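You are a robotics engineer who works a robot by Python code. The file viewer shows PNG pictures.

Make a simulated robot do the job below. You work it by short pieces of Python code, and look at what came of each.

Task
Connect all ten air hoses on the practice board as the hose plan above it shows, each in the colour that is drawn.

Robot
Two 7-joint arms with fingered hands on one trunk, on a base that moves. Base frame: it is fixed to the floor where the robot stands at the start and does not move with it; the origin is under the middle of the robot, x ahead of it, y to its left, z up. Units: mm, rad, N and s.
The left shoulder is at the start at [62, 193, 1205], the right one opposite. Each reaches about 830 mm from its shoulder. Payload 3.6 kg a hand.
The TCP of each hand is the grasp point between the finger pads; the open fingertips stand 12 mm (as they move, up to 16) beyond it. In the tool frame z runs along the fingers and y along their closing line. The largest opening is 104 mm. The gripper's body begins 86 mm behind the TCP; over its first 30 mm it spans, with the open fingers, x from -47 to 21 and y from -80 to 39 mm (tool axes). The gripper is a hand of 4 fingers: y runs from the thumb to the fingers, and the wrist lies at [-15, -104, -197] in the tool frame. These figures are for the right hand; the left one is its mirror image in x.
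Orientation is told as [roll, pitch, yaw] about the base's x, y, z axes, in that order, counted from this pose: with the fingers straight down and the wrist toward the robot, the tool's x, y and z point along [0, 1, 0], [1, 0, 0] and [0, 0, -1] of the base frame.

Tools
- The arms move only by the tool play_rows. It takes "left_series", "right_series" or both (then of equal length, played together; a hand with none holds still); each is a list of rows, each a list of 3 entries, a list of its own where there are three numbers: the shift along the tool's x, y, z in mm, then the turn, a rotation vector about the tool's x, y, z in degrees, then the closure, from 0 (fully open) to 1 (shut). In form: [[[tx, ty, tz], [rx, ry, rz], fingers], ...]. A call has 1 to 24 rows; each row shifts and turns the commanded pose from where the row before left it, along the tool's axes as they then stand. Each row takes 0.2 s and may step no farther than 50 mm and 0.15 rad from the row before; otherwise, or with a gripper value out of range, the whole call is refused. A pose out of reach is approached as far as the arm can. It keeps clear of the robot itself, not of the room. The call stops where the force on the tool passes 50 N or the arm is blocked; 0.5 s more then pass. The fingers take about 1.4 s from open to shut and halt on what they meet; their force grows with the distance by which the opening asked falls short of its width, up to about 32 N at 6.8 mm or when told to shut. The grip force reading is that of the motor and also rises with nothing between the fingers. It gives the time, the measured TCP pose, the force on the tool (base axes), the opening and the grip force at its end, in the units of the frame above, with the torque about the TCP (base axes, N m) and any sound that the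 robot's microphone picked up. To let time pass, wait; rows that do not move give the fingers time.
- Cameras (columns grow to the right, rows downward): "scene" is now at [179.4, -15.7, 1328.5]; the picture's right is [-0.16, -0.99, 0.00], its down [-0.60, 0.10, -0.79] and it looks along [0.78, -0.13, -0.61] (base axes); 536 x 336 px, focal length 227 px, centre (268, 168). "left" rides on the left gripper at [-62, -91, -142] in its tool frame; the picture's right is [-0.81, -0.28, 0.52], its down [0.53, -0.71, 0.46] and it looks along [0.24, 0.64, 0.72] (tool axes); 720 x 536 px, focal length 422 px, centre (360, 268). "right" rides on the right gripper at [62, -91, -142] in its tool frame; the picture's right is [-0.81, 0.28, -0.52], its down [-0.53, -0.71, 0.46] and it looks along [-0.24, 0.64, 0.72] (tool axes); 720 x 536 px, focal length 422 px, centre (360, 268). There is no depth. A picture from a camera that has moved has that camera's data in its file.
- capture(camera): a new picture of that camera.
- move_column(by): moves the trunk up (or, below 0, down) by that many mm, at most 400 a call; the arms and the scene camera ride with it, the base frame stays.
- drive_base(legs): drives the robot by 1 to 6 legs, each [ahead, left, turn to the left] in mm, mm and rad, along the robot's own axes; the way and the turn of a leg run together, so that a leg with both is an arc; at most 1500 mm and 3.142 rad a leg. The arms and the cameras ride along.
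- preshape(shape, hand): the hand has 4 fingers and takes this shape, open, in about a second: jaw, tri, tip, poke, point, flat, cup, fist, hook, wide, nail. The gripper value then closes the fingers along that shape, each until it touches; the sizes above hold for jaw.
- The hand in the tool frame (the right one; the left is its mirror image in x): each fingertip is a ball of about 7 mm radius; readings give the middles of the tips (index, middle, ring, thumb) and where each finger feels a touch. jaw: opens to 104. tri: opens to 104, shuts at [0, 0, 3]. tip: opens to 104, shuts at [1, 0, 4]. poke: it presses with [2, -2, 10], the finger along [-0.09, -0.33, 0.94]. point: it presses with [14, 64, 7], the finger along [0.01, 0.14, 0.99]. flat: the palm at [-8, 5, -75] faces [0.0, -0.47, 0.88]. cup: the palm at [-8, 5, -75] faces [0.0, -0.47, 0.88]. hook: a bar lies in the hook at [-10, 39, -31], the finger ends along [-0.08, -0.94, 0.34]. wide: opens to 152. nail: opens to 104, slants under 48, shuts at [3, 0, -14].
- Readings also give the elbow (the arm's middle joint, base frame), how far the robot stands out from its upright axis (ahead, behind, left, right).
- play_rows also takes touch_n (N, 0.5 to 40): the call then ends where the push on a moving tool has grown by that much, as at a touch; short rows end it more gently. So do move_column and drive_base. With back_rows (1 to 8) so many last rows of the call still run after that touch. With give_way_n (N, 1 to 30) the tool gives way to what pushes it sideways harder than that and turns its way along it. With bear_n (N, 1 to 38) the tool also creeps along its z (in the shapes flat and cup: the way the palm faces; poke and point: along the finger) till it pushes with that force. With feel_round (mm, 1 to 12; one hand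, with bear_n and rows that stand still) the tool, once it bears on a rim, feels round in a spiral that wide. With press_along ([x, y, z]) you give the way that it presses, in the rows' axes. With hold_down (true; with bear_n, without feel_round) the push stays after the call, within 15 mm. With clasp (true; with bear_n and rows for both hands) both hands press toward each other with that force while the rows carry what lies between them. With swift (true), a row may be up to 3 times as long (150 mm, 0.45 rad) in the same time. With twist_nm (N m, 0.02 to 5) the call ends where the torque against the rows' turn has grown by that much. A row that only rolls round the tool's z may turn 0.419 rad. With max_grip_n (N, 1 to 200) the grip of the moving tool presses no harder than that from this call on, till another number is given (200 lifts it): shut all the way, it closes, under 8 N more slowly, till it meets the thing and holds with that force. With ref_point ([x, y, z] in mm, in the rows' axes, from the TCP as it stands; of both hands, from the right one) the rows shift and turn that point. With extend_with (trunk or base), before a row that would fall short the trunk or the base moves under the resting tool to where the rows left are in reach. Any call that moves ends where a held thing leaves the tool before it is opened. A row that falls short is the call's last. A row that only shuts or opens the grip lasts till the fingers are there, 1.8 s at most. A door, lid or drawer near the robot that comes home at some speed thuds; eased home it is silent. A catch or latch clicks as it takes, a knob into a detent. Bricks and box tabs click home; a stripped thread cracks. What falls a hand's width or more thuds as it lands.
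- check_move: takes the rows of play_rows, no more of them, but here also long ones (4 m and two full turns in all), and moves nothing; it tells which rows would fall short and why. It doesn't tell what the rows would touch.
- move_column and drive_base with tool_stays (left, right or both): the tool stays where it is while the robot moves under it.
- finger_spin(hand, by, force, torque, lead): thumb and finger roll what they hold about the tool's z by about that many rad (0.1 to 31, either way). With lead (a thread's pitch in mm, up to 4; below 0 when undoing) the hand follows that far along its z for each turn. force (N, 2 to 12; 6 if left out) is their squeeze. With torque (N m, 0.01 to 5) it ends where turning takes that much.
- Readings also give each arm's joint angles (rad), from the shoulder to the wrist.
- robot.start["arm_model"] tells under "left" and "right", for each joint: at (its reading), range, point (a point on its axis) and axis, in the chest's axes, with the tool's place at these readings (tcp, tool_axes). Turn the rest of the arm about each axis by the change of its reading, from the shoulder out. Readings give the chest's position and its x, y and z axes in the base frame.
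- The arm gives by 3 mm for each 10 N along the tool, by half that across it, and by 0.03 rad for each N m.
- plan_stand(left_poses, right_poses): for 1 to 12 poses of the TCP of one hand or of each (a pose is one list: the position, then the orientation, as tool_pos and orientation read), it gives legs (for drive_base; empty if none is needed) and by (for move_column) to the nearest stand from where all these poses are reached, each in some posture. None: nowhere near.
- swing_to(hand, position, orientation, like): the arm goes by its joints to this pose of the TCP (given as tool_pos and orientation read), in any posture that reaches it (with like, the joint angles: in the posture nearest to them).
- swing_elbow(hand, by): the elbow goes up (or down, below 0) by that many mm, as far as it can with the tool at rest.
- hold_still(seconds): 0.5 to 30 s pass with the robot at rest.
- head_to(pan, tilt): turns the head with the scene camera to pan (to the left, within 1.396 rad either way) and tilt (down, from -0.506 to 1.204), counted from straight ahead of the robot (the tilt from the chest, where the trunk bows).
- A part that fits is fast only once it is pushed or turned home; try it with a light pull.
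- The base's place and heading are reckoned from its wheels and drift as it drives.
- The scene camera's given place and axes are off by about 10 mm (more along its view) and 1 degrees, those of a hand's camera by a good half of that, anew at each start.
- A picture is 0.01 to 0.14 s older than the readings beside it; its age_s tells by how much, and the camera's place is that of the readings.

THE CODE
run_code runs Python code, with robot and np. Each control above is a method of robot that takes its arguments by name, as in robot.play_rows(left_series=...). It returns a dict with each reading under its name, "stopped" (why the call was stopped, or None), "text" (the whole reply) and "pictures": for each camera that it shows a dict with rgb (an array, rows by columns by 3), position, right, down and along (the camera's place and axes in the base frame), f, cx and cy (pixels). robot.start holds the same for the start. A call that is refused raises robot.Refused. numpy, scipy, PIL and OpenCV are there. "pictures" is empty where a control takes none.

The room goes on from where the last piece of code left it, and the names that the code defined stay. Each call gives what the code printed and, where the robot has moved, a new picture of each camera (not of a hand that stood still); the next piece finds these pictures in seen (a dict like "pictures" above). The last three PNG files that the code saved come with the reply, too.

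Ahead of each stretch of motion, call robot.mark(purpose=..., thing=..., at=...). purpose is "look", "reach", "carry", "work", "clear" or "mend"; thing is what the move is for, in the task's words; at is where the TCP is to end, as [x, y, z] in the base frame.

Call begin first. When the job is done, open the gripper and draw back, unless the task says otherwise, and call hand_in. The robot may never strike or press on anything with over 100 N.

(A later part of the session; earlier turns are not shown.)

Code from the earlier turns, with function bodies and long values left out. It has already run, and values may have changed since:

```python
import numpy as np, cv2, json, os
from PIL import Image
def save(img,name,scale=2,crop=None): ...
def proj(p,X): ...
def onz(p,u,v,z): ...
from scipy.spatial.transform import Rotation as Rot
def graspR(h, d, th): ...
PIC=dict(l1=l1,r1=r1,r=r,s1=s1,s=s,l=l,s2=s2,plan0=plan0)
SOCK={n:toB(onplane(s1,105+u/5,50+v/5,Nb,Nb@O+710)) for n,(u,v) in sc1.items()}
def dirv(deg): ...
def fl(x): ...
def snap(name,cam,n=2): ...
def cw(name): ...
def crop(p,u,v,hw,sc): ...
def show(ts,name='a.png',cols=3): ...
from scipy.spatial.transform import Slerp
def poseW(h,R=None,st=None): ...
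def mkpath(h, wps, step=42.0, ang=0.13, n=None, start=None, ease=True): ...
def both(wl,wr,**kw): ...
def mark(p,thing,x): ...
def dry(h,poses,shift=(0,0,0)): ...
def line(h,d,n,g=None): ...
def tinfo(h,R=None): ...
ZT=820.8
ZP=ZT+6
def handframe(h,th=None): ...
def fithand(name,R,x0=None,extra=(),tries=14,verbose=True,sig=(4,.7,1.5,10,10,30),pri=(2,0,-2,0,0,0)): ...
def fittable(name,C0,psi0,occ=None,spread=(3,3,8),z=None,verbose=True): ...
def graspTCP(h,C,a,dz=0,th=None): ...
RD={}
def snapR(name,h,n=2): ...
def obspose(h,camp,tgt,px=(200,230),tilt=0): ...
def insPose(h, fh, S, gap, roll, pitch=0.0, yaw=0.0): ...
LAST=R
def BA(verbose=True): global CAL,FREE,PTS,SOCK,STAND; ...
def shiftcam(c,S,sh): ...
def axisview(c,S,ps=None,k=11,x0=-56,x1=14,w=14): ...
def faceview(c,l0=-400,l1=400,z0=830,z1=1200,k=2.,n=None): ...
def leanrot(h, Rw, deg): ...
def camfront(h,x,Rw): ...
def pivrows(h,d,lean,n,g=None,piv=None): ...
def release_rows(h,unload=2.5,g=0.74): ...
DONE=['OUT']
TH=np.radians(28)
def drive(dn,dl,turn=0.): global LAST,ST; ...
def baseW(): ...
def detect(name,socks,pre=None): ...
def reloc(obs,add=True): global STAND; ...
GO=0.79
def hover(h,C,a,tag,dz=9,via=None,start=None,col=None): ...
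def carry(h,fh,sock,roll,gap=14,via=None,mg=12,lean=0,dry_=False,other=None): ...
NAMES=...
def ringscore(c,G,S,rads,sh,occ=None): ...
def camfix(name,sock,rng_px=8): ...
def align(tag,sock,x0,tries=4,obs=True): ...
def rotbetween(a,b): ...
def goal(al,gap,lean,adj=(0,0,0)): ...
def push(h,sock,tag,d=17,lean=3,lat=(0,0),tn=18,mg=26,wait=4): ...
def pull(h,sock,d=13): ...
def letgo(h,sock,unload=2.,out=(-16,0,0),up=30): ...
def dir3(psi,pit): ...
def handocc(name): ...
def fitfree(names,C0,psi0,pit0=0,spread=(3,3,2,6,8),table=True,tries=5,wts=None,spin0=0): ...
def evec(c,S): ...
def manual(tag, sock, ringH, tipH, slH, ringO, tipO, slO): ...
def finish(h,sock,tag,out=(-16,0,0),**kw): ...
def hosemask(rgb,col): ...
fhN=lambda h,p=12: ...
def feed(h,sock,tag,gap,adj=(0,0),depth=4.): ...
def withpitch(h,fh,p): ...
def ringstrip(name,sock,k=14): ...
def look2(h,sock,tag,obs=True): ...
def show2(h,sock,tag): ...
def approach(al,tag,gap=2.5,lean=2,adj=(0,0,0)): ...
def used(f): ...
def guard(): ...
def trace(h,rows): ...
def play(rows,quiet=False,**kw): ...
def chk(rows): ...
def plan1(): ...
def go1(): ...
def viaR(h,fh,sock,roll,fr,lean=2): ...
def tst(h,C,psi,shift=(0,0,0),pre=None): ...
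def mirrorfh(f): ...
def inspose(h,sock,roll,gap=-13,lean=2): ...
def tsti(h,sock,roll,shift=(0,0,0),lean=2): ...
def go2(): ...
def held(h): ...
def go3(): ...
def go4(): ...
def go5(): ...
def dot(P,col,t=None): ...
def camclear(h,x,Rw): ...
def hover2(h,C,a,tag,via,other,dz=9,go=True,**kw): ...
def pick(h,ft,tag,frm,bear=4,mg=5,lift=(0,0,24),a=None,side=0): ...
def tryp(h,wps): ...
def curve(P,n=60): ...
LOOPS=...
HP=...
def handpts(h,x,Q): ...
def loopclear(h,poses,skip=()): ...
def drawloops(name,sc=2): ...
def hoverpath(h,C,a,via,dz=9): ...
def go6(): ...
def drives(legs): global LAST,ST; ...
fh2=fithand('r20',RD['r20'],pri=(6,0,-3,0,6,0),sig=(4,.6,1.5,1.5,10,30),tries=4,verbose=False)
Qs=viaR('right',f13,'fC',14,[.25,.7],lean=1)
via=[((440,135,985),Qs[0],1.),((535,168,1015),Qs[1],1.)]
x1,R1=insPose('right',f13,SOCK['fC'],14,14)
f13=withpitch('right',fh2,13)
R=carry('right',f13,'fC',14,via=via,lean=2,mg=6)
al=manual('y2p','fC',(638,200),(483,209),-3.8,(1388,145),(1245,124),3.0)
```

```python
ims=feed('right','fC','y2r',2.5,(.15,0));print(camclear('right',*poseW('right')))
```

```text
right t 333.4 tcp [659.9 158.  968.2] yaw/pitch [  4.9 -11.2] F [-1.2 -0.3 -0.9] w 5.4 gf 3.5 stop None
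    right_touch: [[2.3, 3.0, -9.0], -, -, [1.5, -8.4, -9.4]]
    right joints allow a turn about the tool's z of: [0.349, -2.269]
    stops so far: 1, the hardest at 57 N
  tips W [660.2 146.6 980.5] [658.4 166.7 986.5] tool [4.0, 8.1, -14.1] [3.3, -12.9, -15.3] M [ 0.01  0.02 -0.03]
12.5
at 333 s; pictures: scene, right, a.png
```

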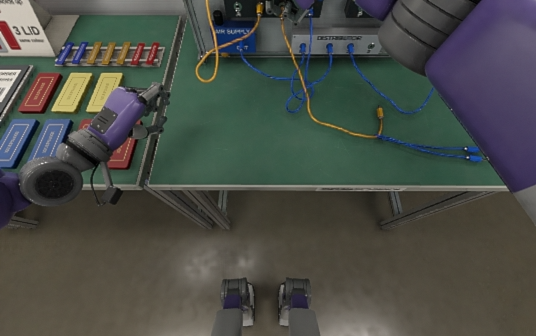

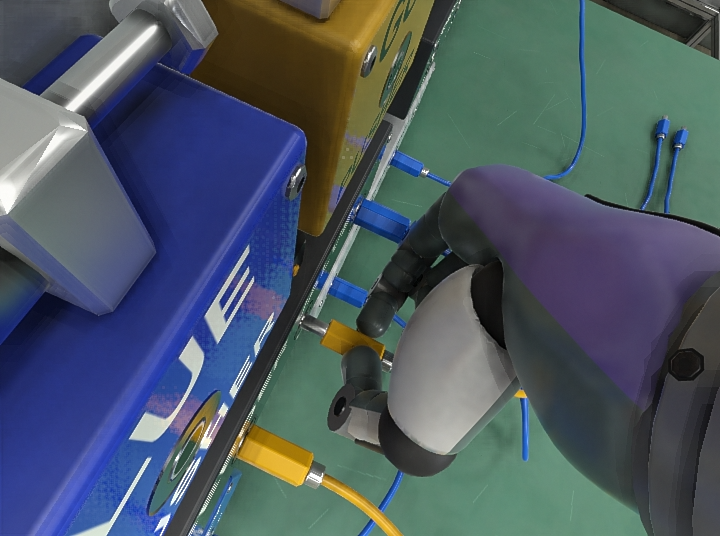

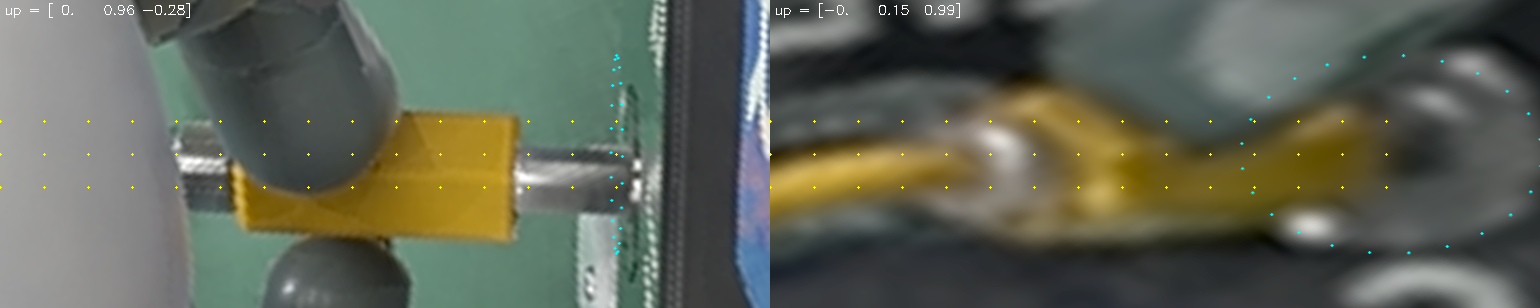

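```python
RELG=0.74
def letgo(h,sock,unload=2.,out=(-16,0,0),up=30):
    x,Rw=poseW(h);u=Rw@handframe(h)[2];mark('clear','hose plug in '+NAMES[sock],x+u*up+out)
    rows=[[fl(Rw.T@np.array([unload,0,0])),[0,0,0],RELG],[[0,0,0],[0,0,0],RELG]];play({h:rows},quiet=True)
    DONE.append(sock);return (x+[unload,0,0]+u*up+out,Rw,RELG+.005)
RELG=0.785
w=finish('right','fC','y2s',out=(-30,0,0),lat=(-.2,.6),lean=3)
if w is not None:
    rows={'right':mkpath('right',[w])};print([camclear('right',*t) for t in trace('right',rows['right'])],LAST['right_grip_width'],LAST['right_touch'] if 'right_touch' in LAST else '')
    play(rows);snap('s23','scene',8);snapR('l36','left',3);snapR('r21','right',3);save(PIC['s23']['rgb'],'b.png',5,(270,60,510,200))
```

```text
right t 337.1 tcp [674.2 157.2 969.5] yaw/pitch [ 4.6 -8.5] F [-14.9  -1.6  -2.5] w 3.5 gf 26.1 stop None
    right_touch: [[1.7, 3.8, -9.2], -, -, [1.0, -6.5, -7.6]]
    right joints allow a turn about the tool's z of: [0.349, -3.316]
    heard: snap
    stops so far: 1, the hardest at 57 N
  tips W [674.7 145.1 980.3] [670.  165.7 986.3] tool [4.4, 9.1, -12.7] [1.0, -12.5, -14.7] M [ 0.03 -0.07 -0.05]
right t 338.7 tcp [670.5 158.5 968.4] yaw/pitch [ 4.7 -8.4] F [ 8.5  1.8 -2.8] w 2.9 gf 26.0 stop None
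    right_touch: [[6.2, 2.9, -8.4], -, -, [4.6, -8.2, -9.2]]
    right joints allow a turn about the tool's z of: [0.349, -3.491]
    stops so far: 1, the hardest at 57 N
  hand moved [-3.7  1.3 -1.1]
[46.5] 9.4 
right t 340.6 tcp [645.9 151.2 995.7] yaw/pitch [ 4.6 -8.2] F [-1.  -0.7  0.9] w 22.8 gf 0.1 stop None
    right joints allow a turn about the tool's z of: [0.698, -3.84]
    stops so far: 1, the hardest at 57 N
at 341 s; pictures: scene, right, a.png, b.png
```

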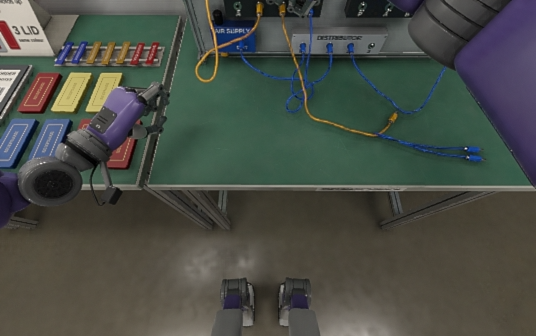

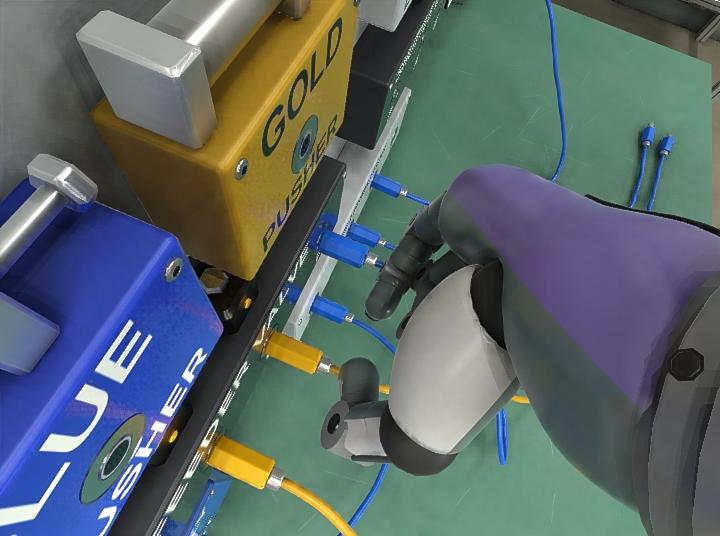

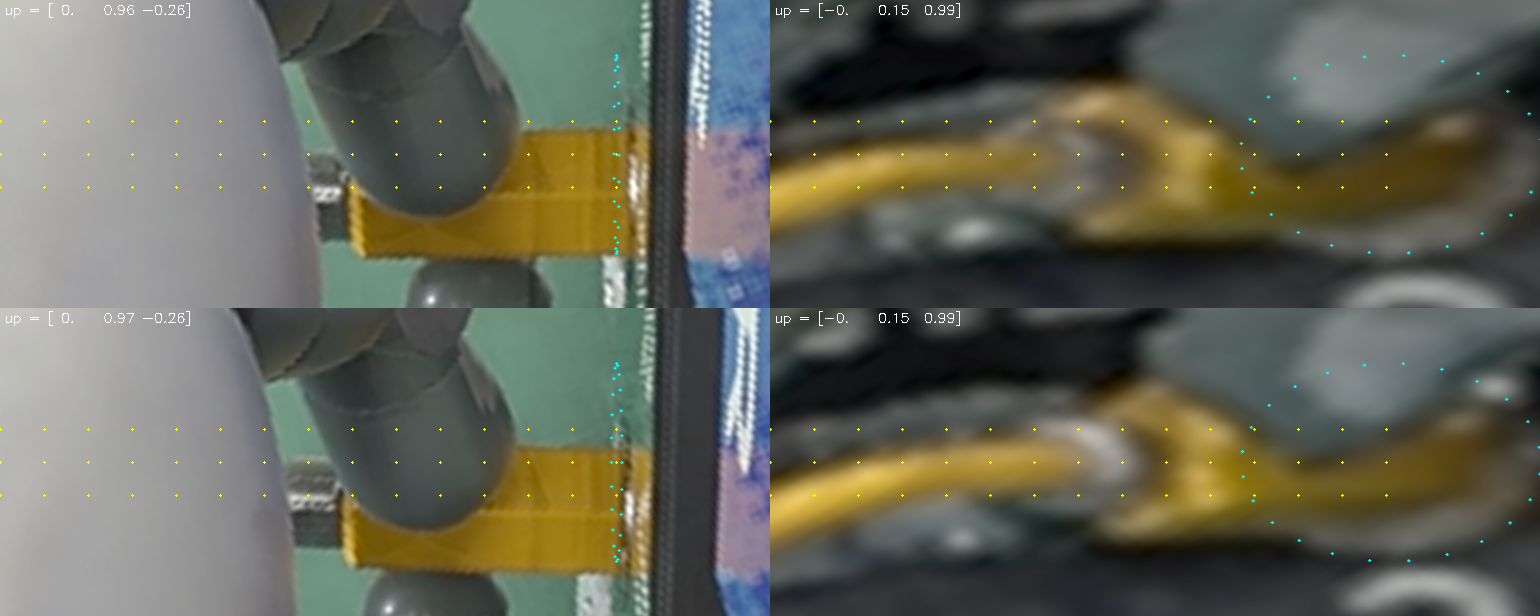

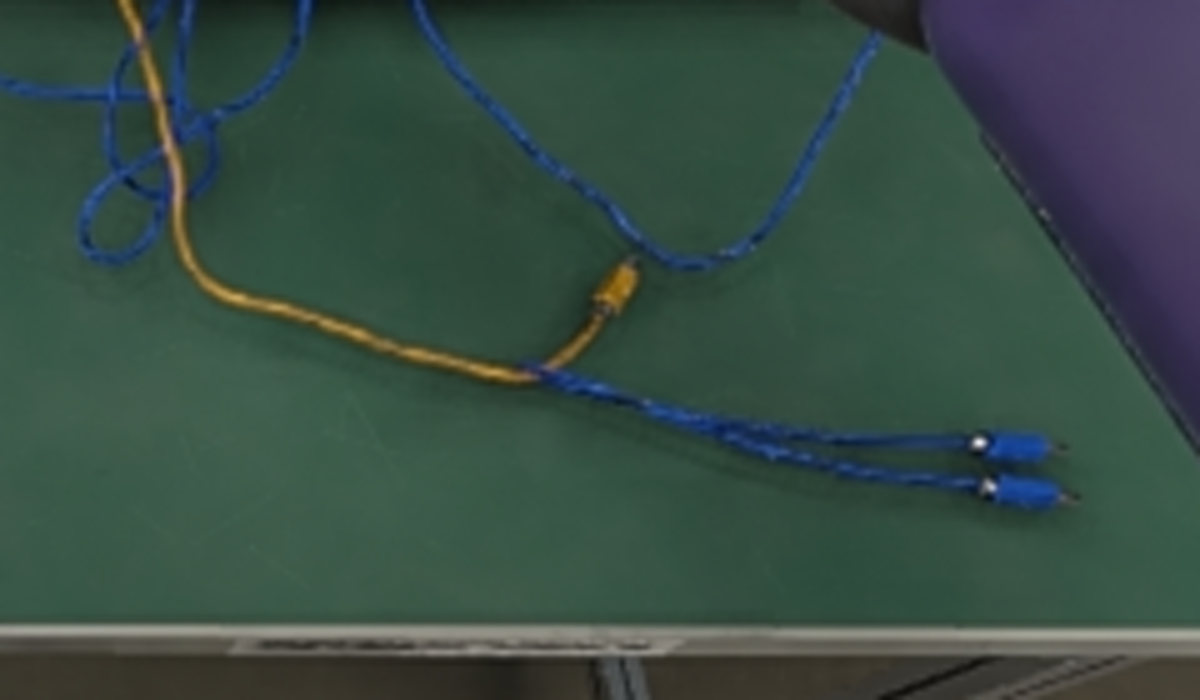

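```python
c=cw('s23')
for nm,(u,v) in dict(Hfar=(1018,446),Hnear=(1028,493),Y=(617,285),hook=(535,370),ybend=(205,285)).items(): print(nm,onz(c,270+u/5-.4,60+v/5-.4,ZP).round(0))
cr=cw('r21');print(onz(cr,649,134,ZP),onz(cr,667,145,ZP))
save(PIC['l36']['rgb'],'a.png',1.5)
save(PIC['s23']['rgb'],'b.png',12,(360,105,490,170))
```

```text
Hfar [ 407. -293.  827.]
Hnear [ 382. -288.  827.]
Y [ 500. -125.  827.]
hook [450. -74. 827.]
ybend [501.  83. 827.]
[ 407.08 -296.74  826.8 ] [ 383.25 -289.79  826.8 ]
at 341 s; pictures: a.png, b.png
```

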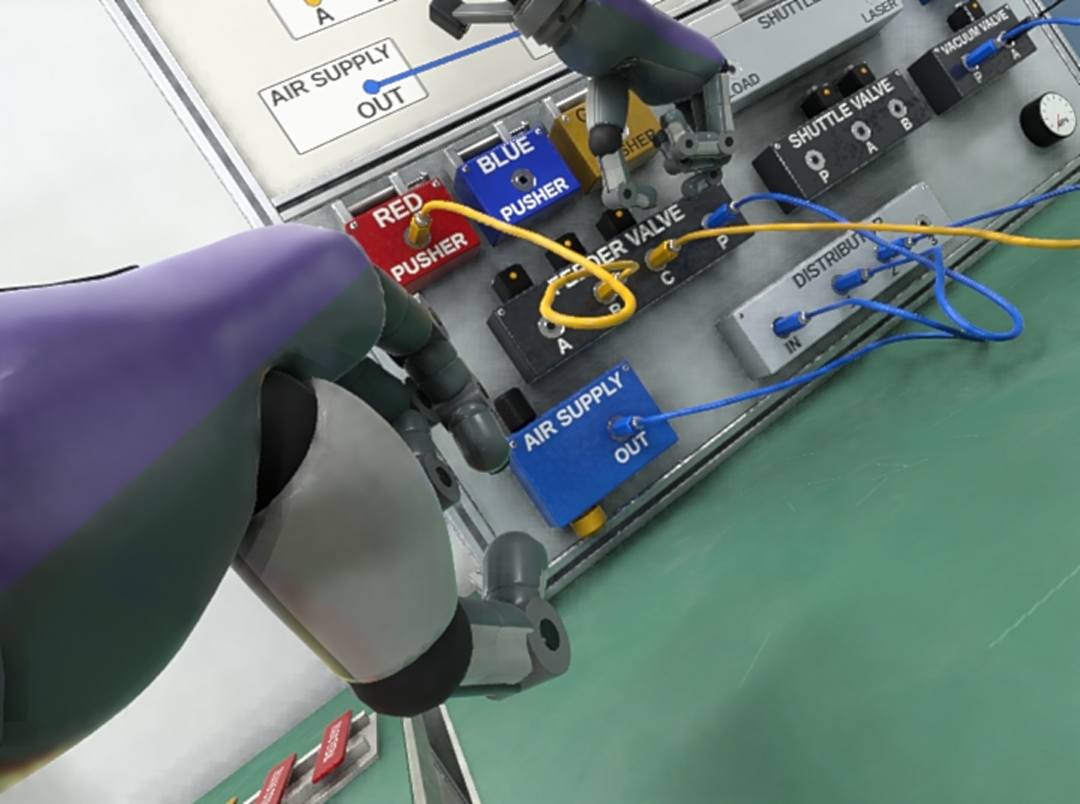

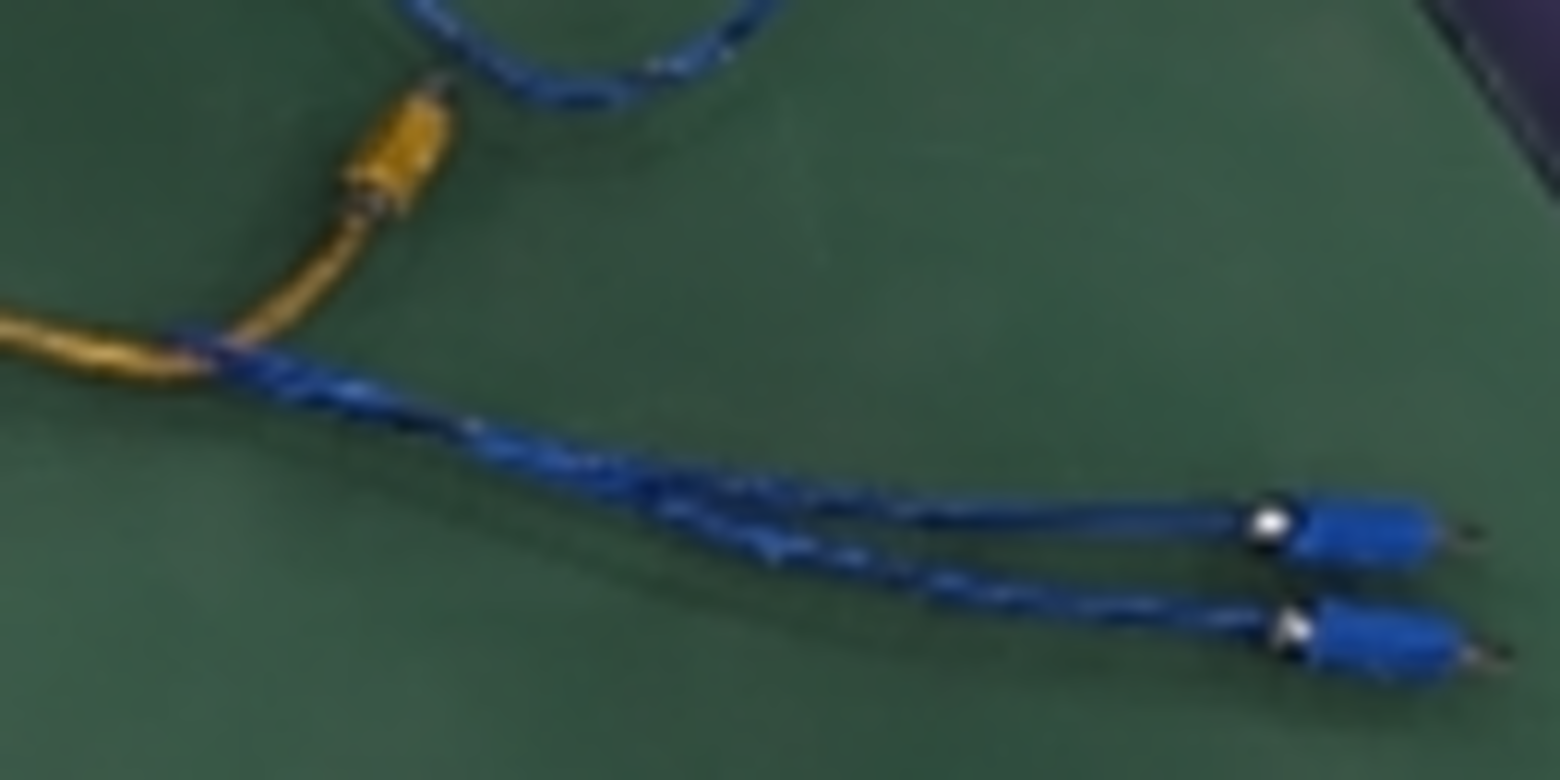

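```python
def seqtest(sh):
    h='left';sh=np.array(sh,float);p,Q=poseW(h);out=[]
    def g(C,psi): return graspTCP(h,np.array([C[0],C[1],ZP]),dirv(psi),1)
    xa,Ra=g((382,-289),-95);xy,Ry=g((500,-125),-28);xs,Rs=inspose(h,'sP',35);xb,Rb=inspose(h,'BLUE',35);xd,Rd=inspose(h,'d3',10,lean=5)
    mid=(np.array([470,60,930.])+[sh[0],0,0]+[0,sh[1]+330,0],Slerp([0,1],Rot.from_matrix([Q,Ra]))(.5).as_matrix())
    base=[mid,(xa+[20,60,70],Ra),(xa,Ra)]
    for nm,P in dict(pick=base,sP=base+[(xs+[-80,-30,20],Rs),(xs,Rs)],ypick=base+[(xs+[-80,-30,20],Rs),(xy+[0,0,80],Ry),(xy,Ry)],BLUE=base+[(xs+[-80,-30,20],Rs),(xb+[-80,-30,0],Rb),(xb,Rb)],d3=base+[(xd+[-45,0,10],Rd),(xd,Rd)]).items():
        print(sh,nm,dry(h,P,sh)[:140])
for sh in ((20,-330,0),(20,-380,0)): seqtest(sh)
```

```text
[  20. -330.    0.] pick every row is in reach
[  20. -330.    0.] sP every row is in reach
[  20. -330.    0.] ypick every row is in reach
[  20. -330.    0.] BLUE every row is in reach
[  20. -330.    0.] d3 left hand would fall short: row 5 (row 5: the arm would meet the other arm; short by 13.0 mm and 0.0 rad; the last pose is in reach with the
[  20. -380.    0.] pick every row is in reach
[  20. -380.    0.] sP every row is in reach
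[  20. -380.    0.] ypick every row is in reach
[  20. -380.    0.] BLUE every row is in reach
[  20. -380.    0.] d3 every row is in reach
at 341 s; pictures: scene
```

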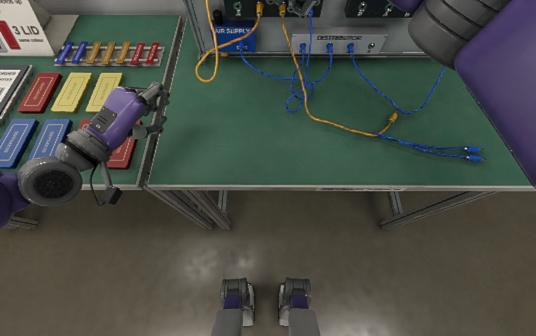

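```python
LOOPS['Y2']=curve([(686,159,980),(656,159,980),(600,155,962),(540,140,922),(490,115,885),(462,75,865),(445,-10,848),(440,-70,838),(470,-105,829),(500,-125,827)])
LOOPS['K1']=curve([(686,-302,980),(656,-302,980),(600,-312,968),(540,-340,962),(495,-350,965),(480,-325,975),(510,-310,1010),(560,-315,1050),(610,-320,1074),(656,-321,1080),(686,-321,1080)])
show([drawloops('s23',2)[:400,300:1072],drawloops('l36',1)[:400,:],drawloops('s20',2)[:400,300:1072],drawloops('r16',1)[:400]],'b.png',cols=2) if False else None
Image.fromarray(np.vstack([np.hstack([drawloops('s23',2)[:400,300:1072],drawloops('l36',1)[:400]]),np.hstack([drawloops('s20',2)[:400,300:1072],drawloops('s16',2)[:400,100:820]])])).save('b.png')
xo,Ro=obspose('right',np.array([440,-215,1030.]),SOCK['sP'],tilt=15);print(xo,loopclear('right',[(xo,Ro)]))
p_,Q_=poseW('right');sl=Slerp([0,1],Rot.from_matrix([Q_,Ro]))
wp=[((600,135,1050),sl(.15).as_matrix(),GO),((500,-60,1165),Ro,GO)]
rows={'right':mkpath('right',wp,step=40)};t=chk(rows);print(loopclear('right',trace('right',rows['right'])))
print('drive',loopclear('right',[(np.array([500,-60,1165.])+np.array([20,-330,0])*t,Ro) for t in np.linspace(0,1,25)]))
p_,Q_=poseW('left');print('left',loopclear('left',[(p_+np.array([20,-330,0])*t,Q_) for t in np.linspace(0,1,35)]))
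```

```text
[ 608.47 -178.06  979.58] {'Y1': (380, 0), 'B2': (232, 0), 'B1': (274, 0), 'B3': (33, 0), 'Y2': (154, 0), 'K1': (8, 0)}
check: every row is in reach
right fingertips at the last pose, as now bent (base frame): [[673.0, -196.0, 1189.0], [632.0, -199.0, 1195.0], [619.0, -214.0, 1194.0], [647.0, -184.0, 1164.0]]
  right ends at [ 500.  -60. 1165.] max n tcp 635 cam 651 min z 1008
{'Y1': (52, 0), 'B2': (34, 0), 'B1': (127, 0), 'B3': (181, 0), 'Y2': (40, 0), 'K1': (249, 16)}
drive {'Y1': (358, 0), 'B2': (281, 0), 'B1': (345, 0), 'B3': (205, 13), 'Y2': (295, 0), 'K1': (118, 17)}
left {'Y1': (17, 7), 'B2': (49, 28), 'B1': (101, 31), 'B3': (163, 34), 'Y2': (28, 34), 'K1': (360, 34)}
at 341 s; pictures: scene, b.png
```

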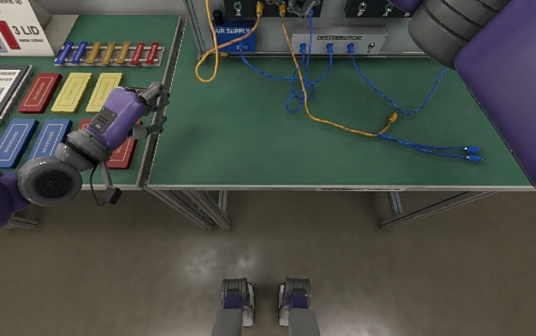

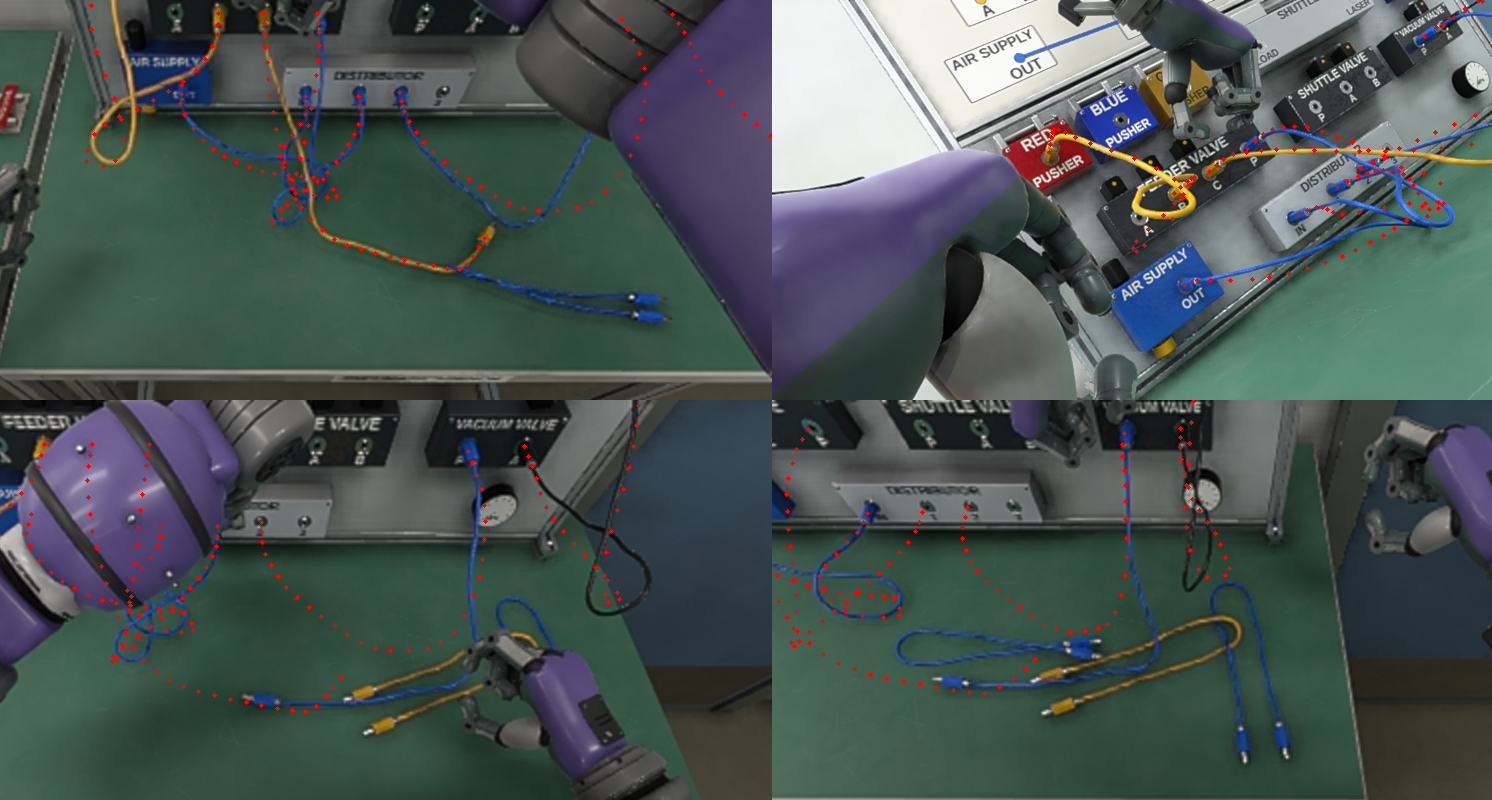

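```python
LOOPS['K1']=curve([(686,-302,980),(656,-302,980),(600,-308,985),(540,-320,1000),(495,-320,995),(470,-313,990),(500,-310,1025),(560,-318,1060),(610,-320,1076),(656,-321,1080),(686,-321,1080)])
wp=[((600,135,1050),sl(.15).as_matrix(),GO),((500,-60,1145),Ro,GO)]
rows={'right':mkpath('right',wp,step=40)}
print(loopclear('right',[(np.array([500,-60,1145.])+np.array([20,-330,0])*t,Ro) for t in np.linspace(0,1,25)]))
if 'every row' in chk(rows):
    mark('clear','hose plug in '+NAMES['fC'],np.array([500,-60,1145.]));play(rows)
    mark('reach','plug of the last blue hose',np.array([382,-289,ZP]))
    drive(15,-330);snap('s24','scene',8);snapR('l37','left',3);snapR('r22','right',3)
    save(PIC['s24']['rgb'],'a.png',7,(200,90,400,190))
```

```text
{'Y1': (347, 0), 'B2': (268, 0), 'B1': (328, 0), 'B3': (188, 13), 'Y2': (276, 0), 'K1': (88, 17)}
check: every row is in reach
right fingertips at the last pose, as now bent (base frame): [[673.0, -196.0, 1170.0], [631.0, -199.0, 1175.0], [619.0, -214.0, 1174.0], [647.0, -184.0, 1144.0]]
  right ends at [ 500.  -60. 1145.] max n tcp 635 cam 651 min z 1009
right t 345.2 tcp [ 502.7  -60.5 1147.1] yaw/pitch [100.2  -6.8] F [-0.5  0.5  0.4] w 22.4 gf 0.1 stop None
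    right joints allow a turn about the tool's z of: [0.0, 0.0]
    stops so far: 1, the hardest at 57 N
drive None [  15.7 -142.2    0.1]
at 349 s; pictures: scene, right, left, a.png
```

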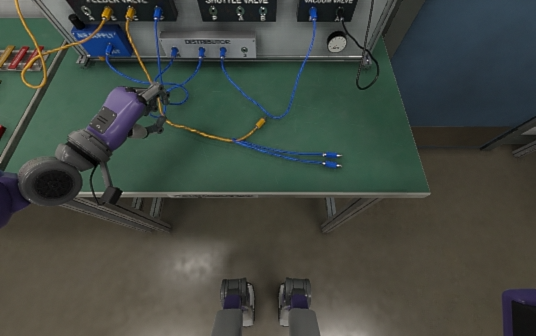

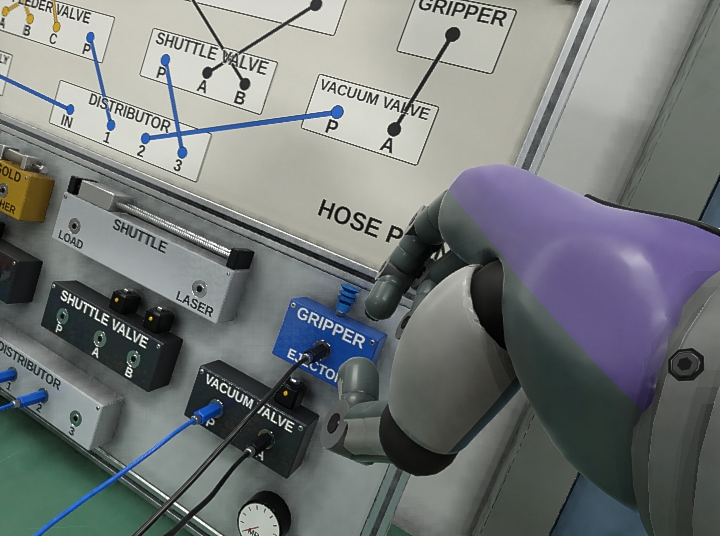

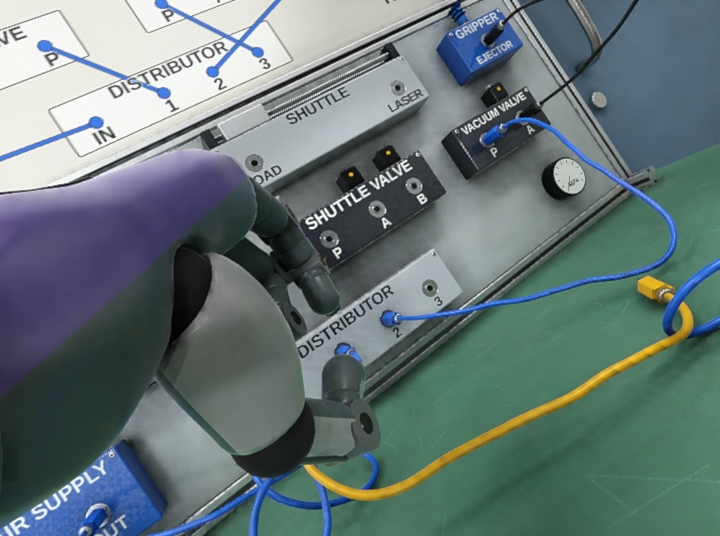

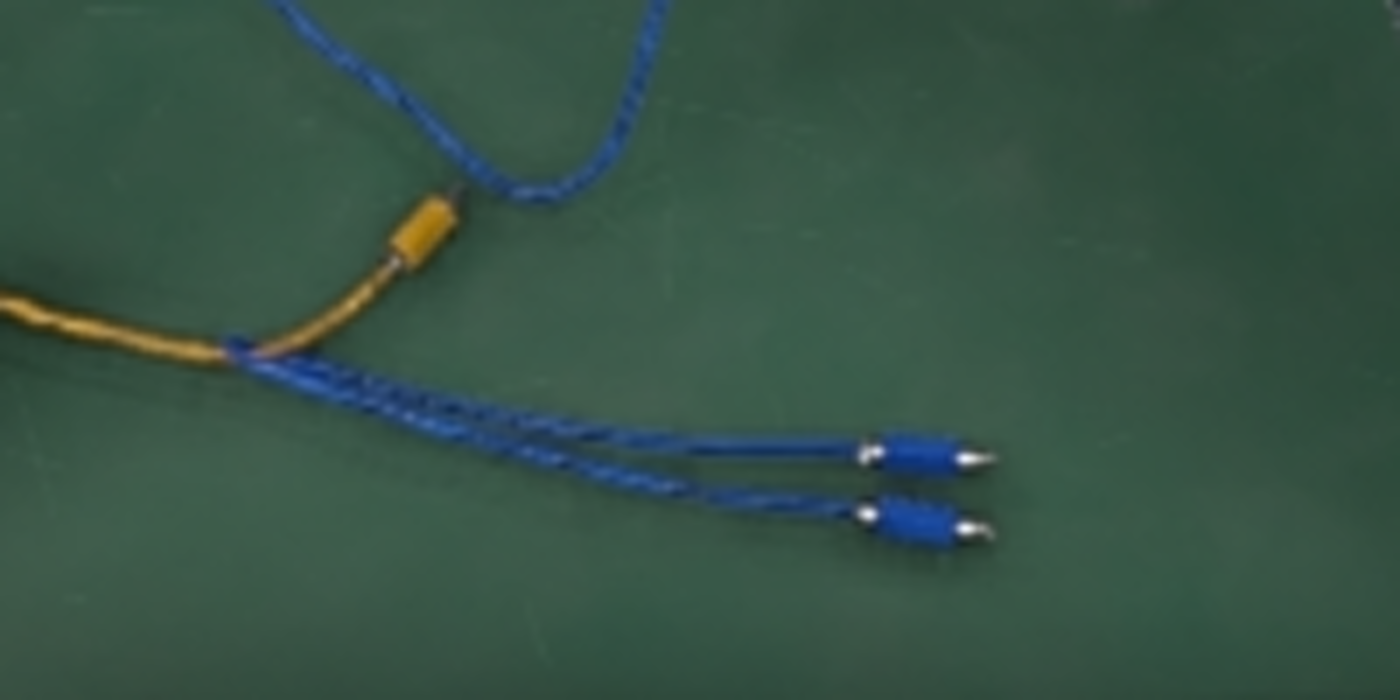

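```python
reloc(detect('l37',['LOAD','LASER','sP','sA','sB','d3'])+detect('r22',['LOAD','LASER','sP','sA','sB','d3']))
c=cw('s24');Hf=onz(c,200+918/7-.43,90+455/7-.43,ZP);Hn=onz(c,200+916/7-.43,90+522/7-.43,ZP);print(Hf,Hn)
def go7():
    h='left';Rg=graspR(h,dirv(-97),TH);tb=np.array([0,41.3,2.]);P=(Hf+Hn)/2+dirv(-96)*21;xg=np.array([P[0],P[1],ZT+28])-Rg@tb;p,Q=poseW(h)
    sl=Slerp([0,1],Rot.from_matrix([Q,Rg]))
    wp=[((425,-70,935),sl(.35).as_matrix(),.6),(xg+[12,55,50],sl(.9).as_matrix(),.35),(xg,Rg,.33)]
    rows={h:mkpath(h,wp,step=38)};print(loopclear(h,trace(h,rows[h])))
    if 'every row' not in chk(rows): return
    mark('mend','part the two close plugs of the last blue hose',xg+[28,3,-19])
    R=play(rows);tinfo(h);snapR('b6N',h,4)
go7()
c=cw('b6N');fa=fittable('b6N',Hf,-93,None);fb=fittable('b6N',Hn,-100,None)
u_,v_=proj(c,(Hf+Hn)/2);show([cv2.resize(crop(c,u_,v_,80,4),(480,480)),fa['img'],fb['img']])
```

```text
stand [  1.9   1.7 -10.9] base [  17.6 -138.3   -0.1] resid mm [('LOAD', 1.4), ('LASER', 0.9), ('sP', 1.1), ('sA', 1.1), ('sB', 1.0), ('d3', 0.8), ('LOAD', 1.7), ('LASER', 1.8), ('sP', 1.4), ('sA', 1.4), ('sB', 1.6), ('d3', 1.5)]
[ 408.55 -288.13  826.8 ] [ 383.96 -284.49  826.8 ]
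{'Y1': (188, 0), 'B2': (89, 0), 'B1': (120, 0), 'B3': (85, 9), 'Y2': (39, 0), 'K1': (92, 9)}
check: every row is in reach
left fingertips at the last pose, as now bent (base frame): [[407.0, -278.0, 864.0], [413.0, -244.0, 887.0], [425.0, -230.0, 887.0], [384.0, -248.0, 864.0]]
  left ends at [ 353. -301.  851.] max n tcp 464 cam 285 min z 851
left t 352.0 tcp [ 353.8 -301.1  849.8] yaw/pitch [-97.1   0.2] F [0.1 0.2 0.1] w 69.6 gf 0.1 stop None
    left joints allow a turn about the tool's z of: [4.014, -0.873]
    stops so far: 1, the hardest at 57 N
  tips W [ 395.  -307.   847.8] [ 311.  -296.3  849.2] tool [0.3, 41.6, 2.1] [-0.2, -43.0, 0.8] M [-0.   -0.01 -0.01]
b6N plug [ 407.9 -289.   826.8] psi -96.6 spin 11 score [-229, -227, -226, -215, -193]
b6N plug [ 383.3 -285.1  826.8] psi -98.9 spin 2 score [-320, -320, -320, -294, -294]
at 352 s; pictures: scene, left, b.png, a.png
```

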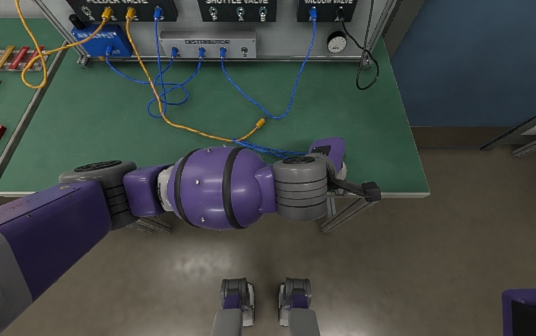

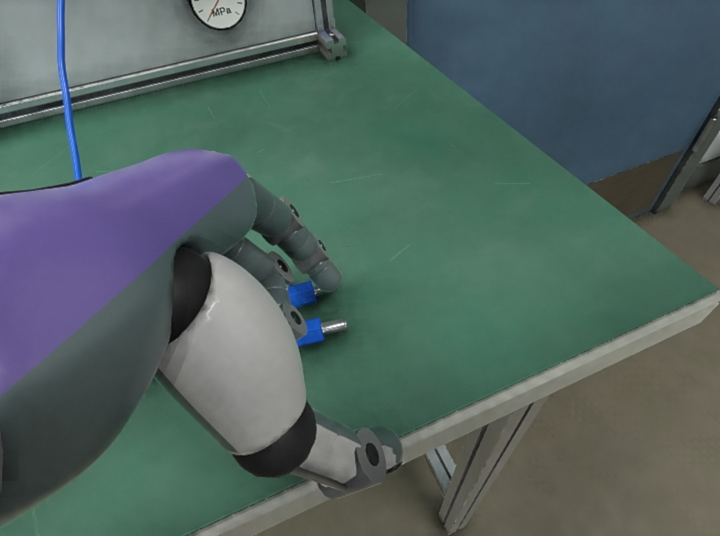

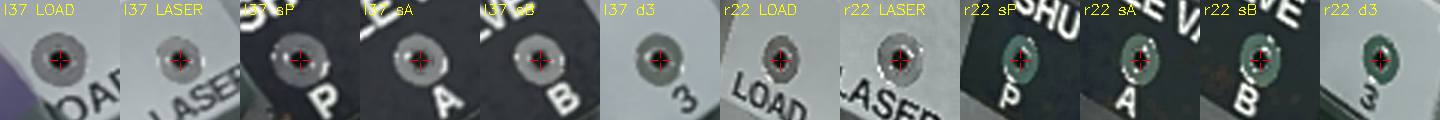

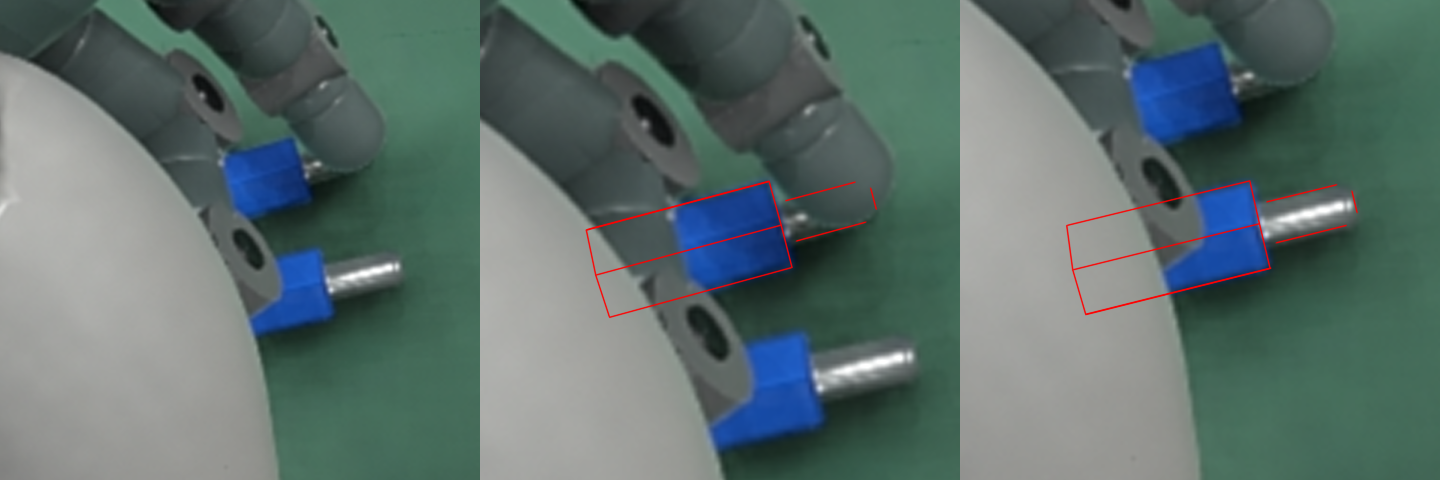

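```python
h='left';R=play({h:line(h,[-2.3,0,-17.6],4)},touch_n=2.5);tinfo(h)
if R['stopped'] is None:
    p_,Q_=poseW(h);R=play({h:mkpath(h,[(p_+[20,-1,0],Q_,.33),(p_+[39,2,0],Q_,.33)],step=10)});tinfo(h);snapR('b6O',h,2)
    p_,Q_=poseW(h);mark('reach','plug of the last blue hose',fb['C'])
    ft=hover(h,fb['C'],fb['a'],'b6A',via=[(p_+[-4,0,20],Q_,.40)])
```

```text
left t 353.2 tcp [ 350.8 -302.   832.4] yaw/pitch [-97.1   0.1] F [ 0.3  0.4 -0.1] w 69.6 gf 0.2 stop None
    left joints allow a turn about the tool's z of: [4.189, -1.047]
    stops so far: 1, the hardest at 57 N
  tips W [ 392.  -307.9  830.4] [ 308.  -297.2  831.8] tool [0.3, 41.6, 2.1] [-0.2, -43.0, 0.8] M [-0.04 -0.05  0.01]
left t 354.7 tcp [ 389.8 -299.9  832.9] yaw/pitch [-97.1   0.1] F [ 0.   0.8 -0.1] w 69.6 gf 0.2 stop None
    left joints allow a turn about the tool's z of: [4.189, -1.745]
    stops so far: 1, the hardest at 57 N
  tips W [ 431.  -305.8  830.9] [ 347.1 -295.2  832.3] tool [0.3, 41.6, 2.1] [-0.2, -43.0, 0.8] M [ 0.01 -0.02  0.  ]
check: every row is in reach
left fingertips at the last pose, as now bent (base frame): [[453.0, -308.0, 822.0], [449.0, -253.0, 861.0], [461.0, -239.0, 860.0], [401.0, -240.0, 822.0]]
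  left ends at [ 385. -284.  824.] max n tcp 387 cam 304 min z 824
left t 355.7 tcp [ 382.6 -284.1  823.4] yaw/pitch [-98.7  -0.2] F [0.2 0.4 0.8] w 36.7 gf 1.5 stop None
    left joints allow a turn about the tool's z of: [4.363, -1.745]
    stops so far: 1, the hardest at 57 N
b6A plug [ 384.5 -284.4  826.8] psi -100.3 spin -1 score [-646, -642, -642, -642, -640]
at 356 s; pictures: scene, left, a.png
```

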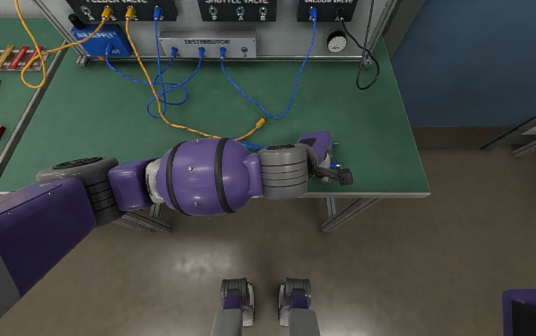

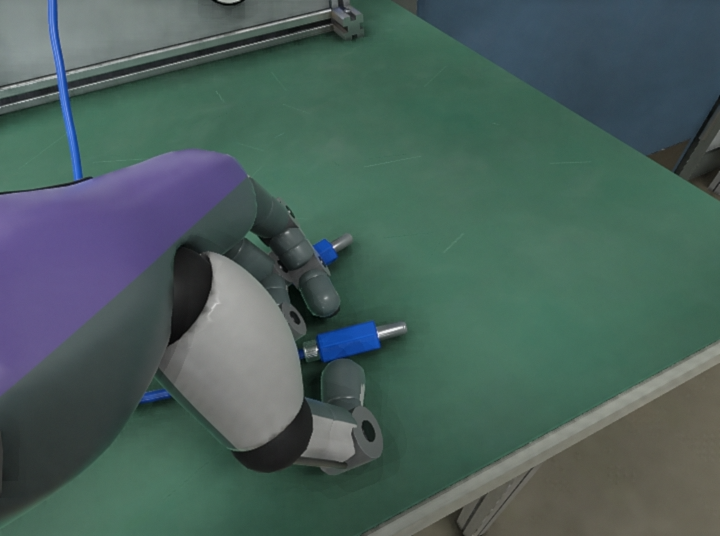

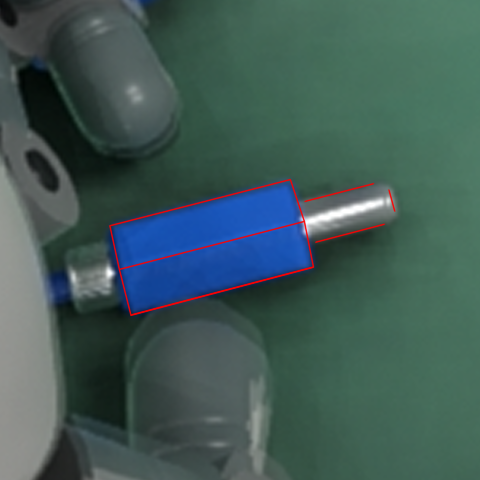

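```python
snapR('b6A','left',2);ft=fittable('b6A',ft['C'],ft['psi'],None,spread=(2,2,3))
fh=pick('left',ft,'b6','b6A')
f13=withpitch('left',fh,11);Qs=viaR('left',f13,'sP',35,[.2,.7])
via=[((410,-235,940),Qs[0],1.),((505,-90,1000),Qs[1],1.)]
xo,Ro=obspose('right',np.array([440,-215,1035.]),SOCK['sP'],tilt=15);pr_,Qr_=poseW('right')
oth=[(pr_+[15,25,0],Qr_,None),((560,-270,1120),Ro,None),(xo,Ro,None)]
x1,R1=insPose('left',f13,SOCK['sP'],14,35);rows=both(via+[(x1+[-30,0,-3],R1,1.),(x1,R1,1.)],oth,step=30,ang=.11)
tl,tr_=trace('left',rows['left']),trace('right',rows['right']);print(loopclear('left',tl),loopclear('right',tr_))
def handgap(tl,tr_): return [round(float((np.linalg.norm(handpts('left',*a)[:,None]-handpts('right',*b)[None],axis=2)-HP[:,3][:,None]-HP[:,3][None]).min())) for a,b in zip(tl,tr_)]
print(handgap(tl,tr_));chk(rows)
```

```text
b6A plug [ 384.5 -284.2  826.8] psi -99.8 spin -1 score [-657, -644, -644, -643, -643]
left t 358.6 tcp [ 384.8 -281.2  813.9] yaw/pitch [-100.1   -0.3] F [-0.3  0.4  4.7] w 10.0 gf 4.5 stop None
    left_touch: [[0.2, 10.4, -8.9], -, -, [0.2, -11.3, -10.6]]
    left joints allow a turn about the tool's z of: [4.363, -1.92]
    stops so far: 1, the hardest at 57 N
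  tips W [ 394.9 -280.1  827.5] [ 371.9 -274.5  828.7] tool [-3.8, 9.8, -13.3] [-3.1, -13.8, -15.1] M [-0.   -0.01 -0.01]
left t 359.6 tcp [ 384.7 -282.2  835.3] yaw/pitch [-100.    -0.4] F [-0.2  0.5 -0.2] w 7.1 gf 2.9 stop None
    left_touch: [[-2.8, 4.5, -12.1], -, -, [-1.6, -7.5, -12.7]]
    left joints allow a turn about the tool's z of: [4.189, -1.745]
    stops so far: 1, the hardest at 57 N
  tips W [ 394.8 -281.1  848.9] [ 371.8 -275.6  850.1] tool [-3.8, 9.8, -13.3] [-3.1, -13.8, -15.1] M [-0.01  0.    0.02]
along,left,up,yaw,pitch,spin [ 5.6  0.  -3.  -1.8  1.6  4.1]
along,left,up,yaw,pitch,spin [ 5.5 -0.6 -3.6 -1.9  1.5  4.5]
{'Y1': (157, 18), 'B2': (51, 18), 'B1': (100, 18), 'B3': (51, 1), 'Y2': (107, 16), 'K1': (79, 2)} {'Y1': (380, 18), 'B2': (234, 18), 'B1': (276, 18), 'B3': (35, 18), 'Y2': (157, 18), 'K1': (-4, 18)}
[221, 191, 165, 143, 126, 113, 106, 106, 113, 124, 133, 126, 121, 121, 124, 125, 120, 113, 110]
check: every row is in reach
left fingertips at the last pose, as now bent (base frame): [[805.0, -252.0, 974.0], [793.0, -230.0, 1011.0], [780.0, -218.0, 1015.0], [791.0, -265.0, 989.0]]
right fingertips at the last pose, as now bent (base frame): [[666.0, -356.0, 1005.0], [625.0, -359.0, 1011.0], [612.0, -374.0, 1011.0], [640.0, -344.0, 980.0]]
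  left ends at [643. -25. 970.] max n tcp 643 cam 678 min z 852
  right ends at [ 608. -179.  982.] max n tcp 608 cam 434 min z 982
at 360 s; pictures: scene, left, a.png
```

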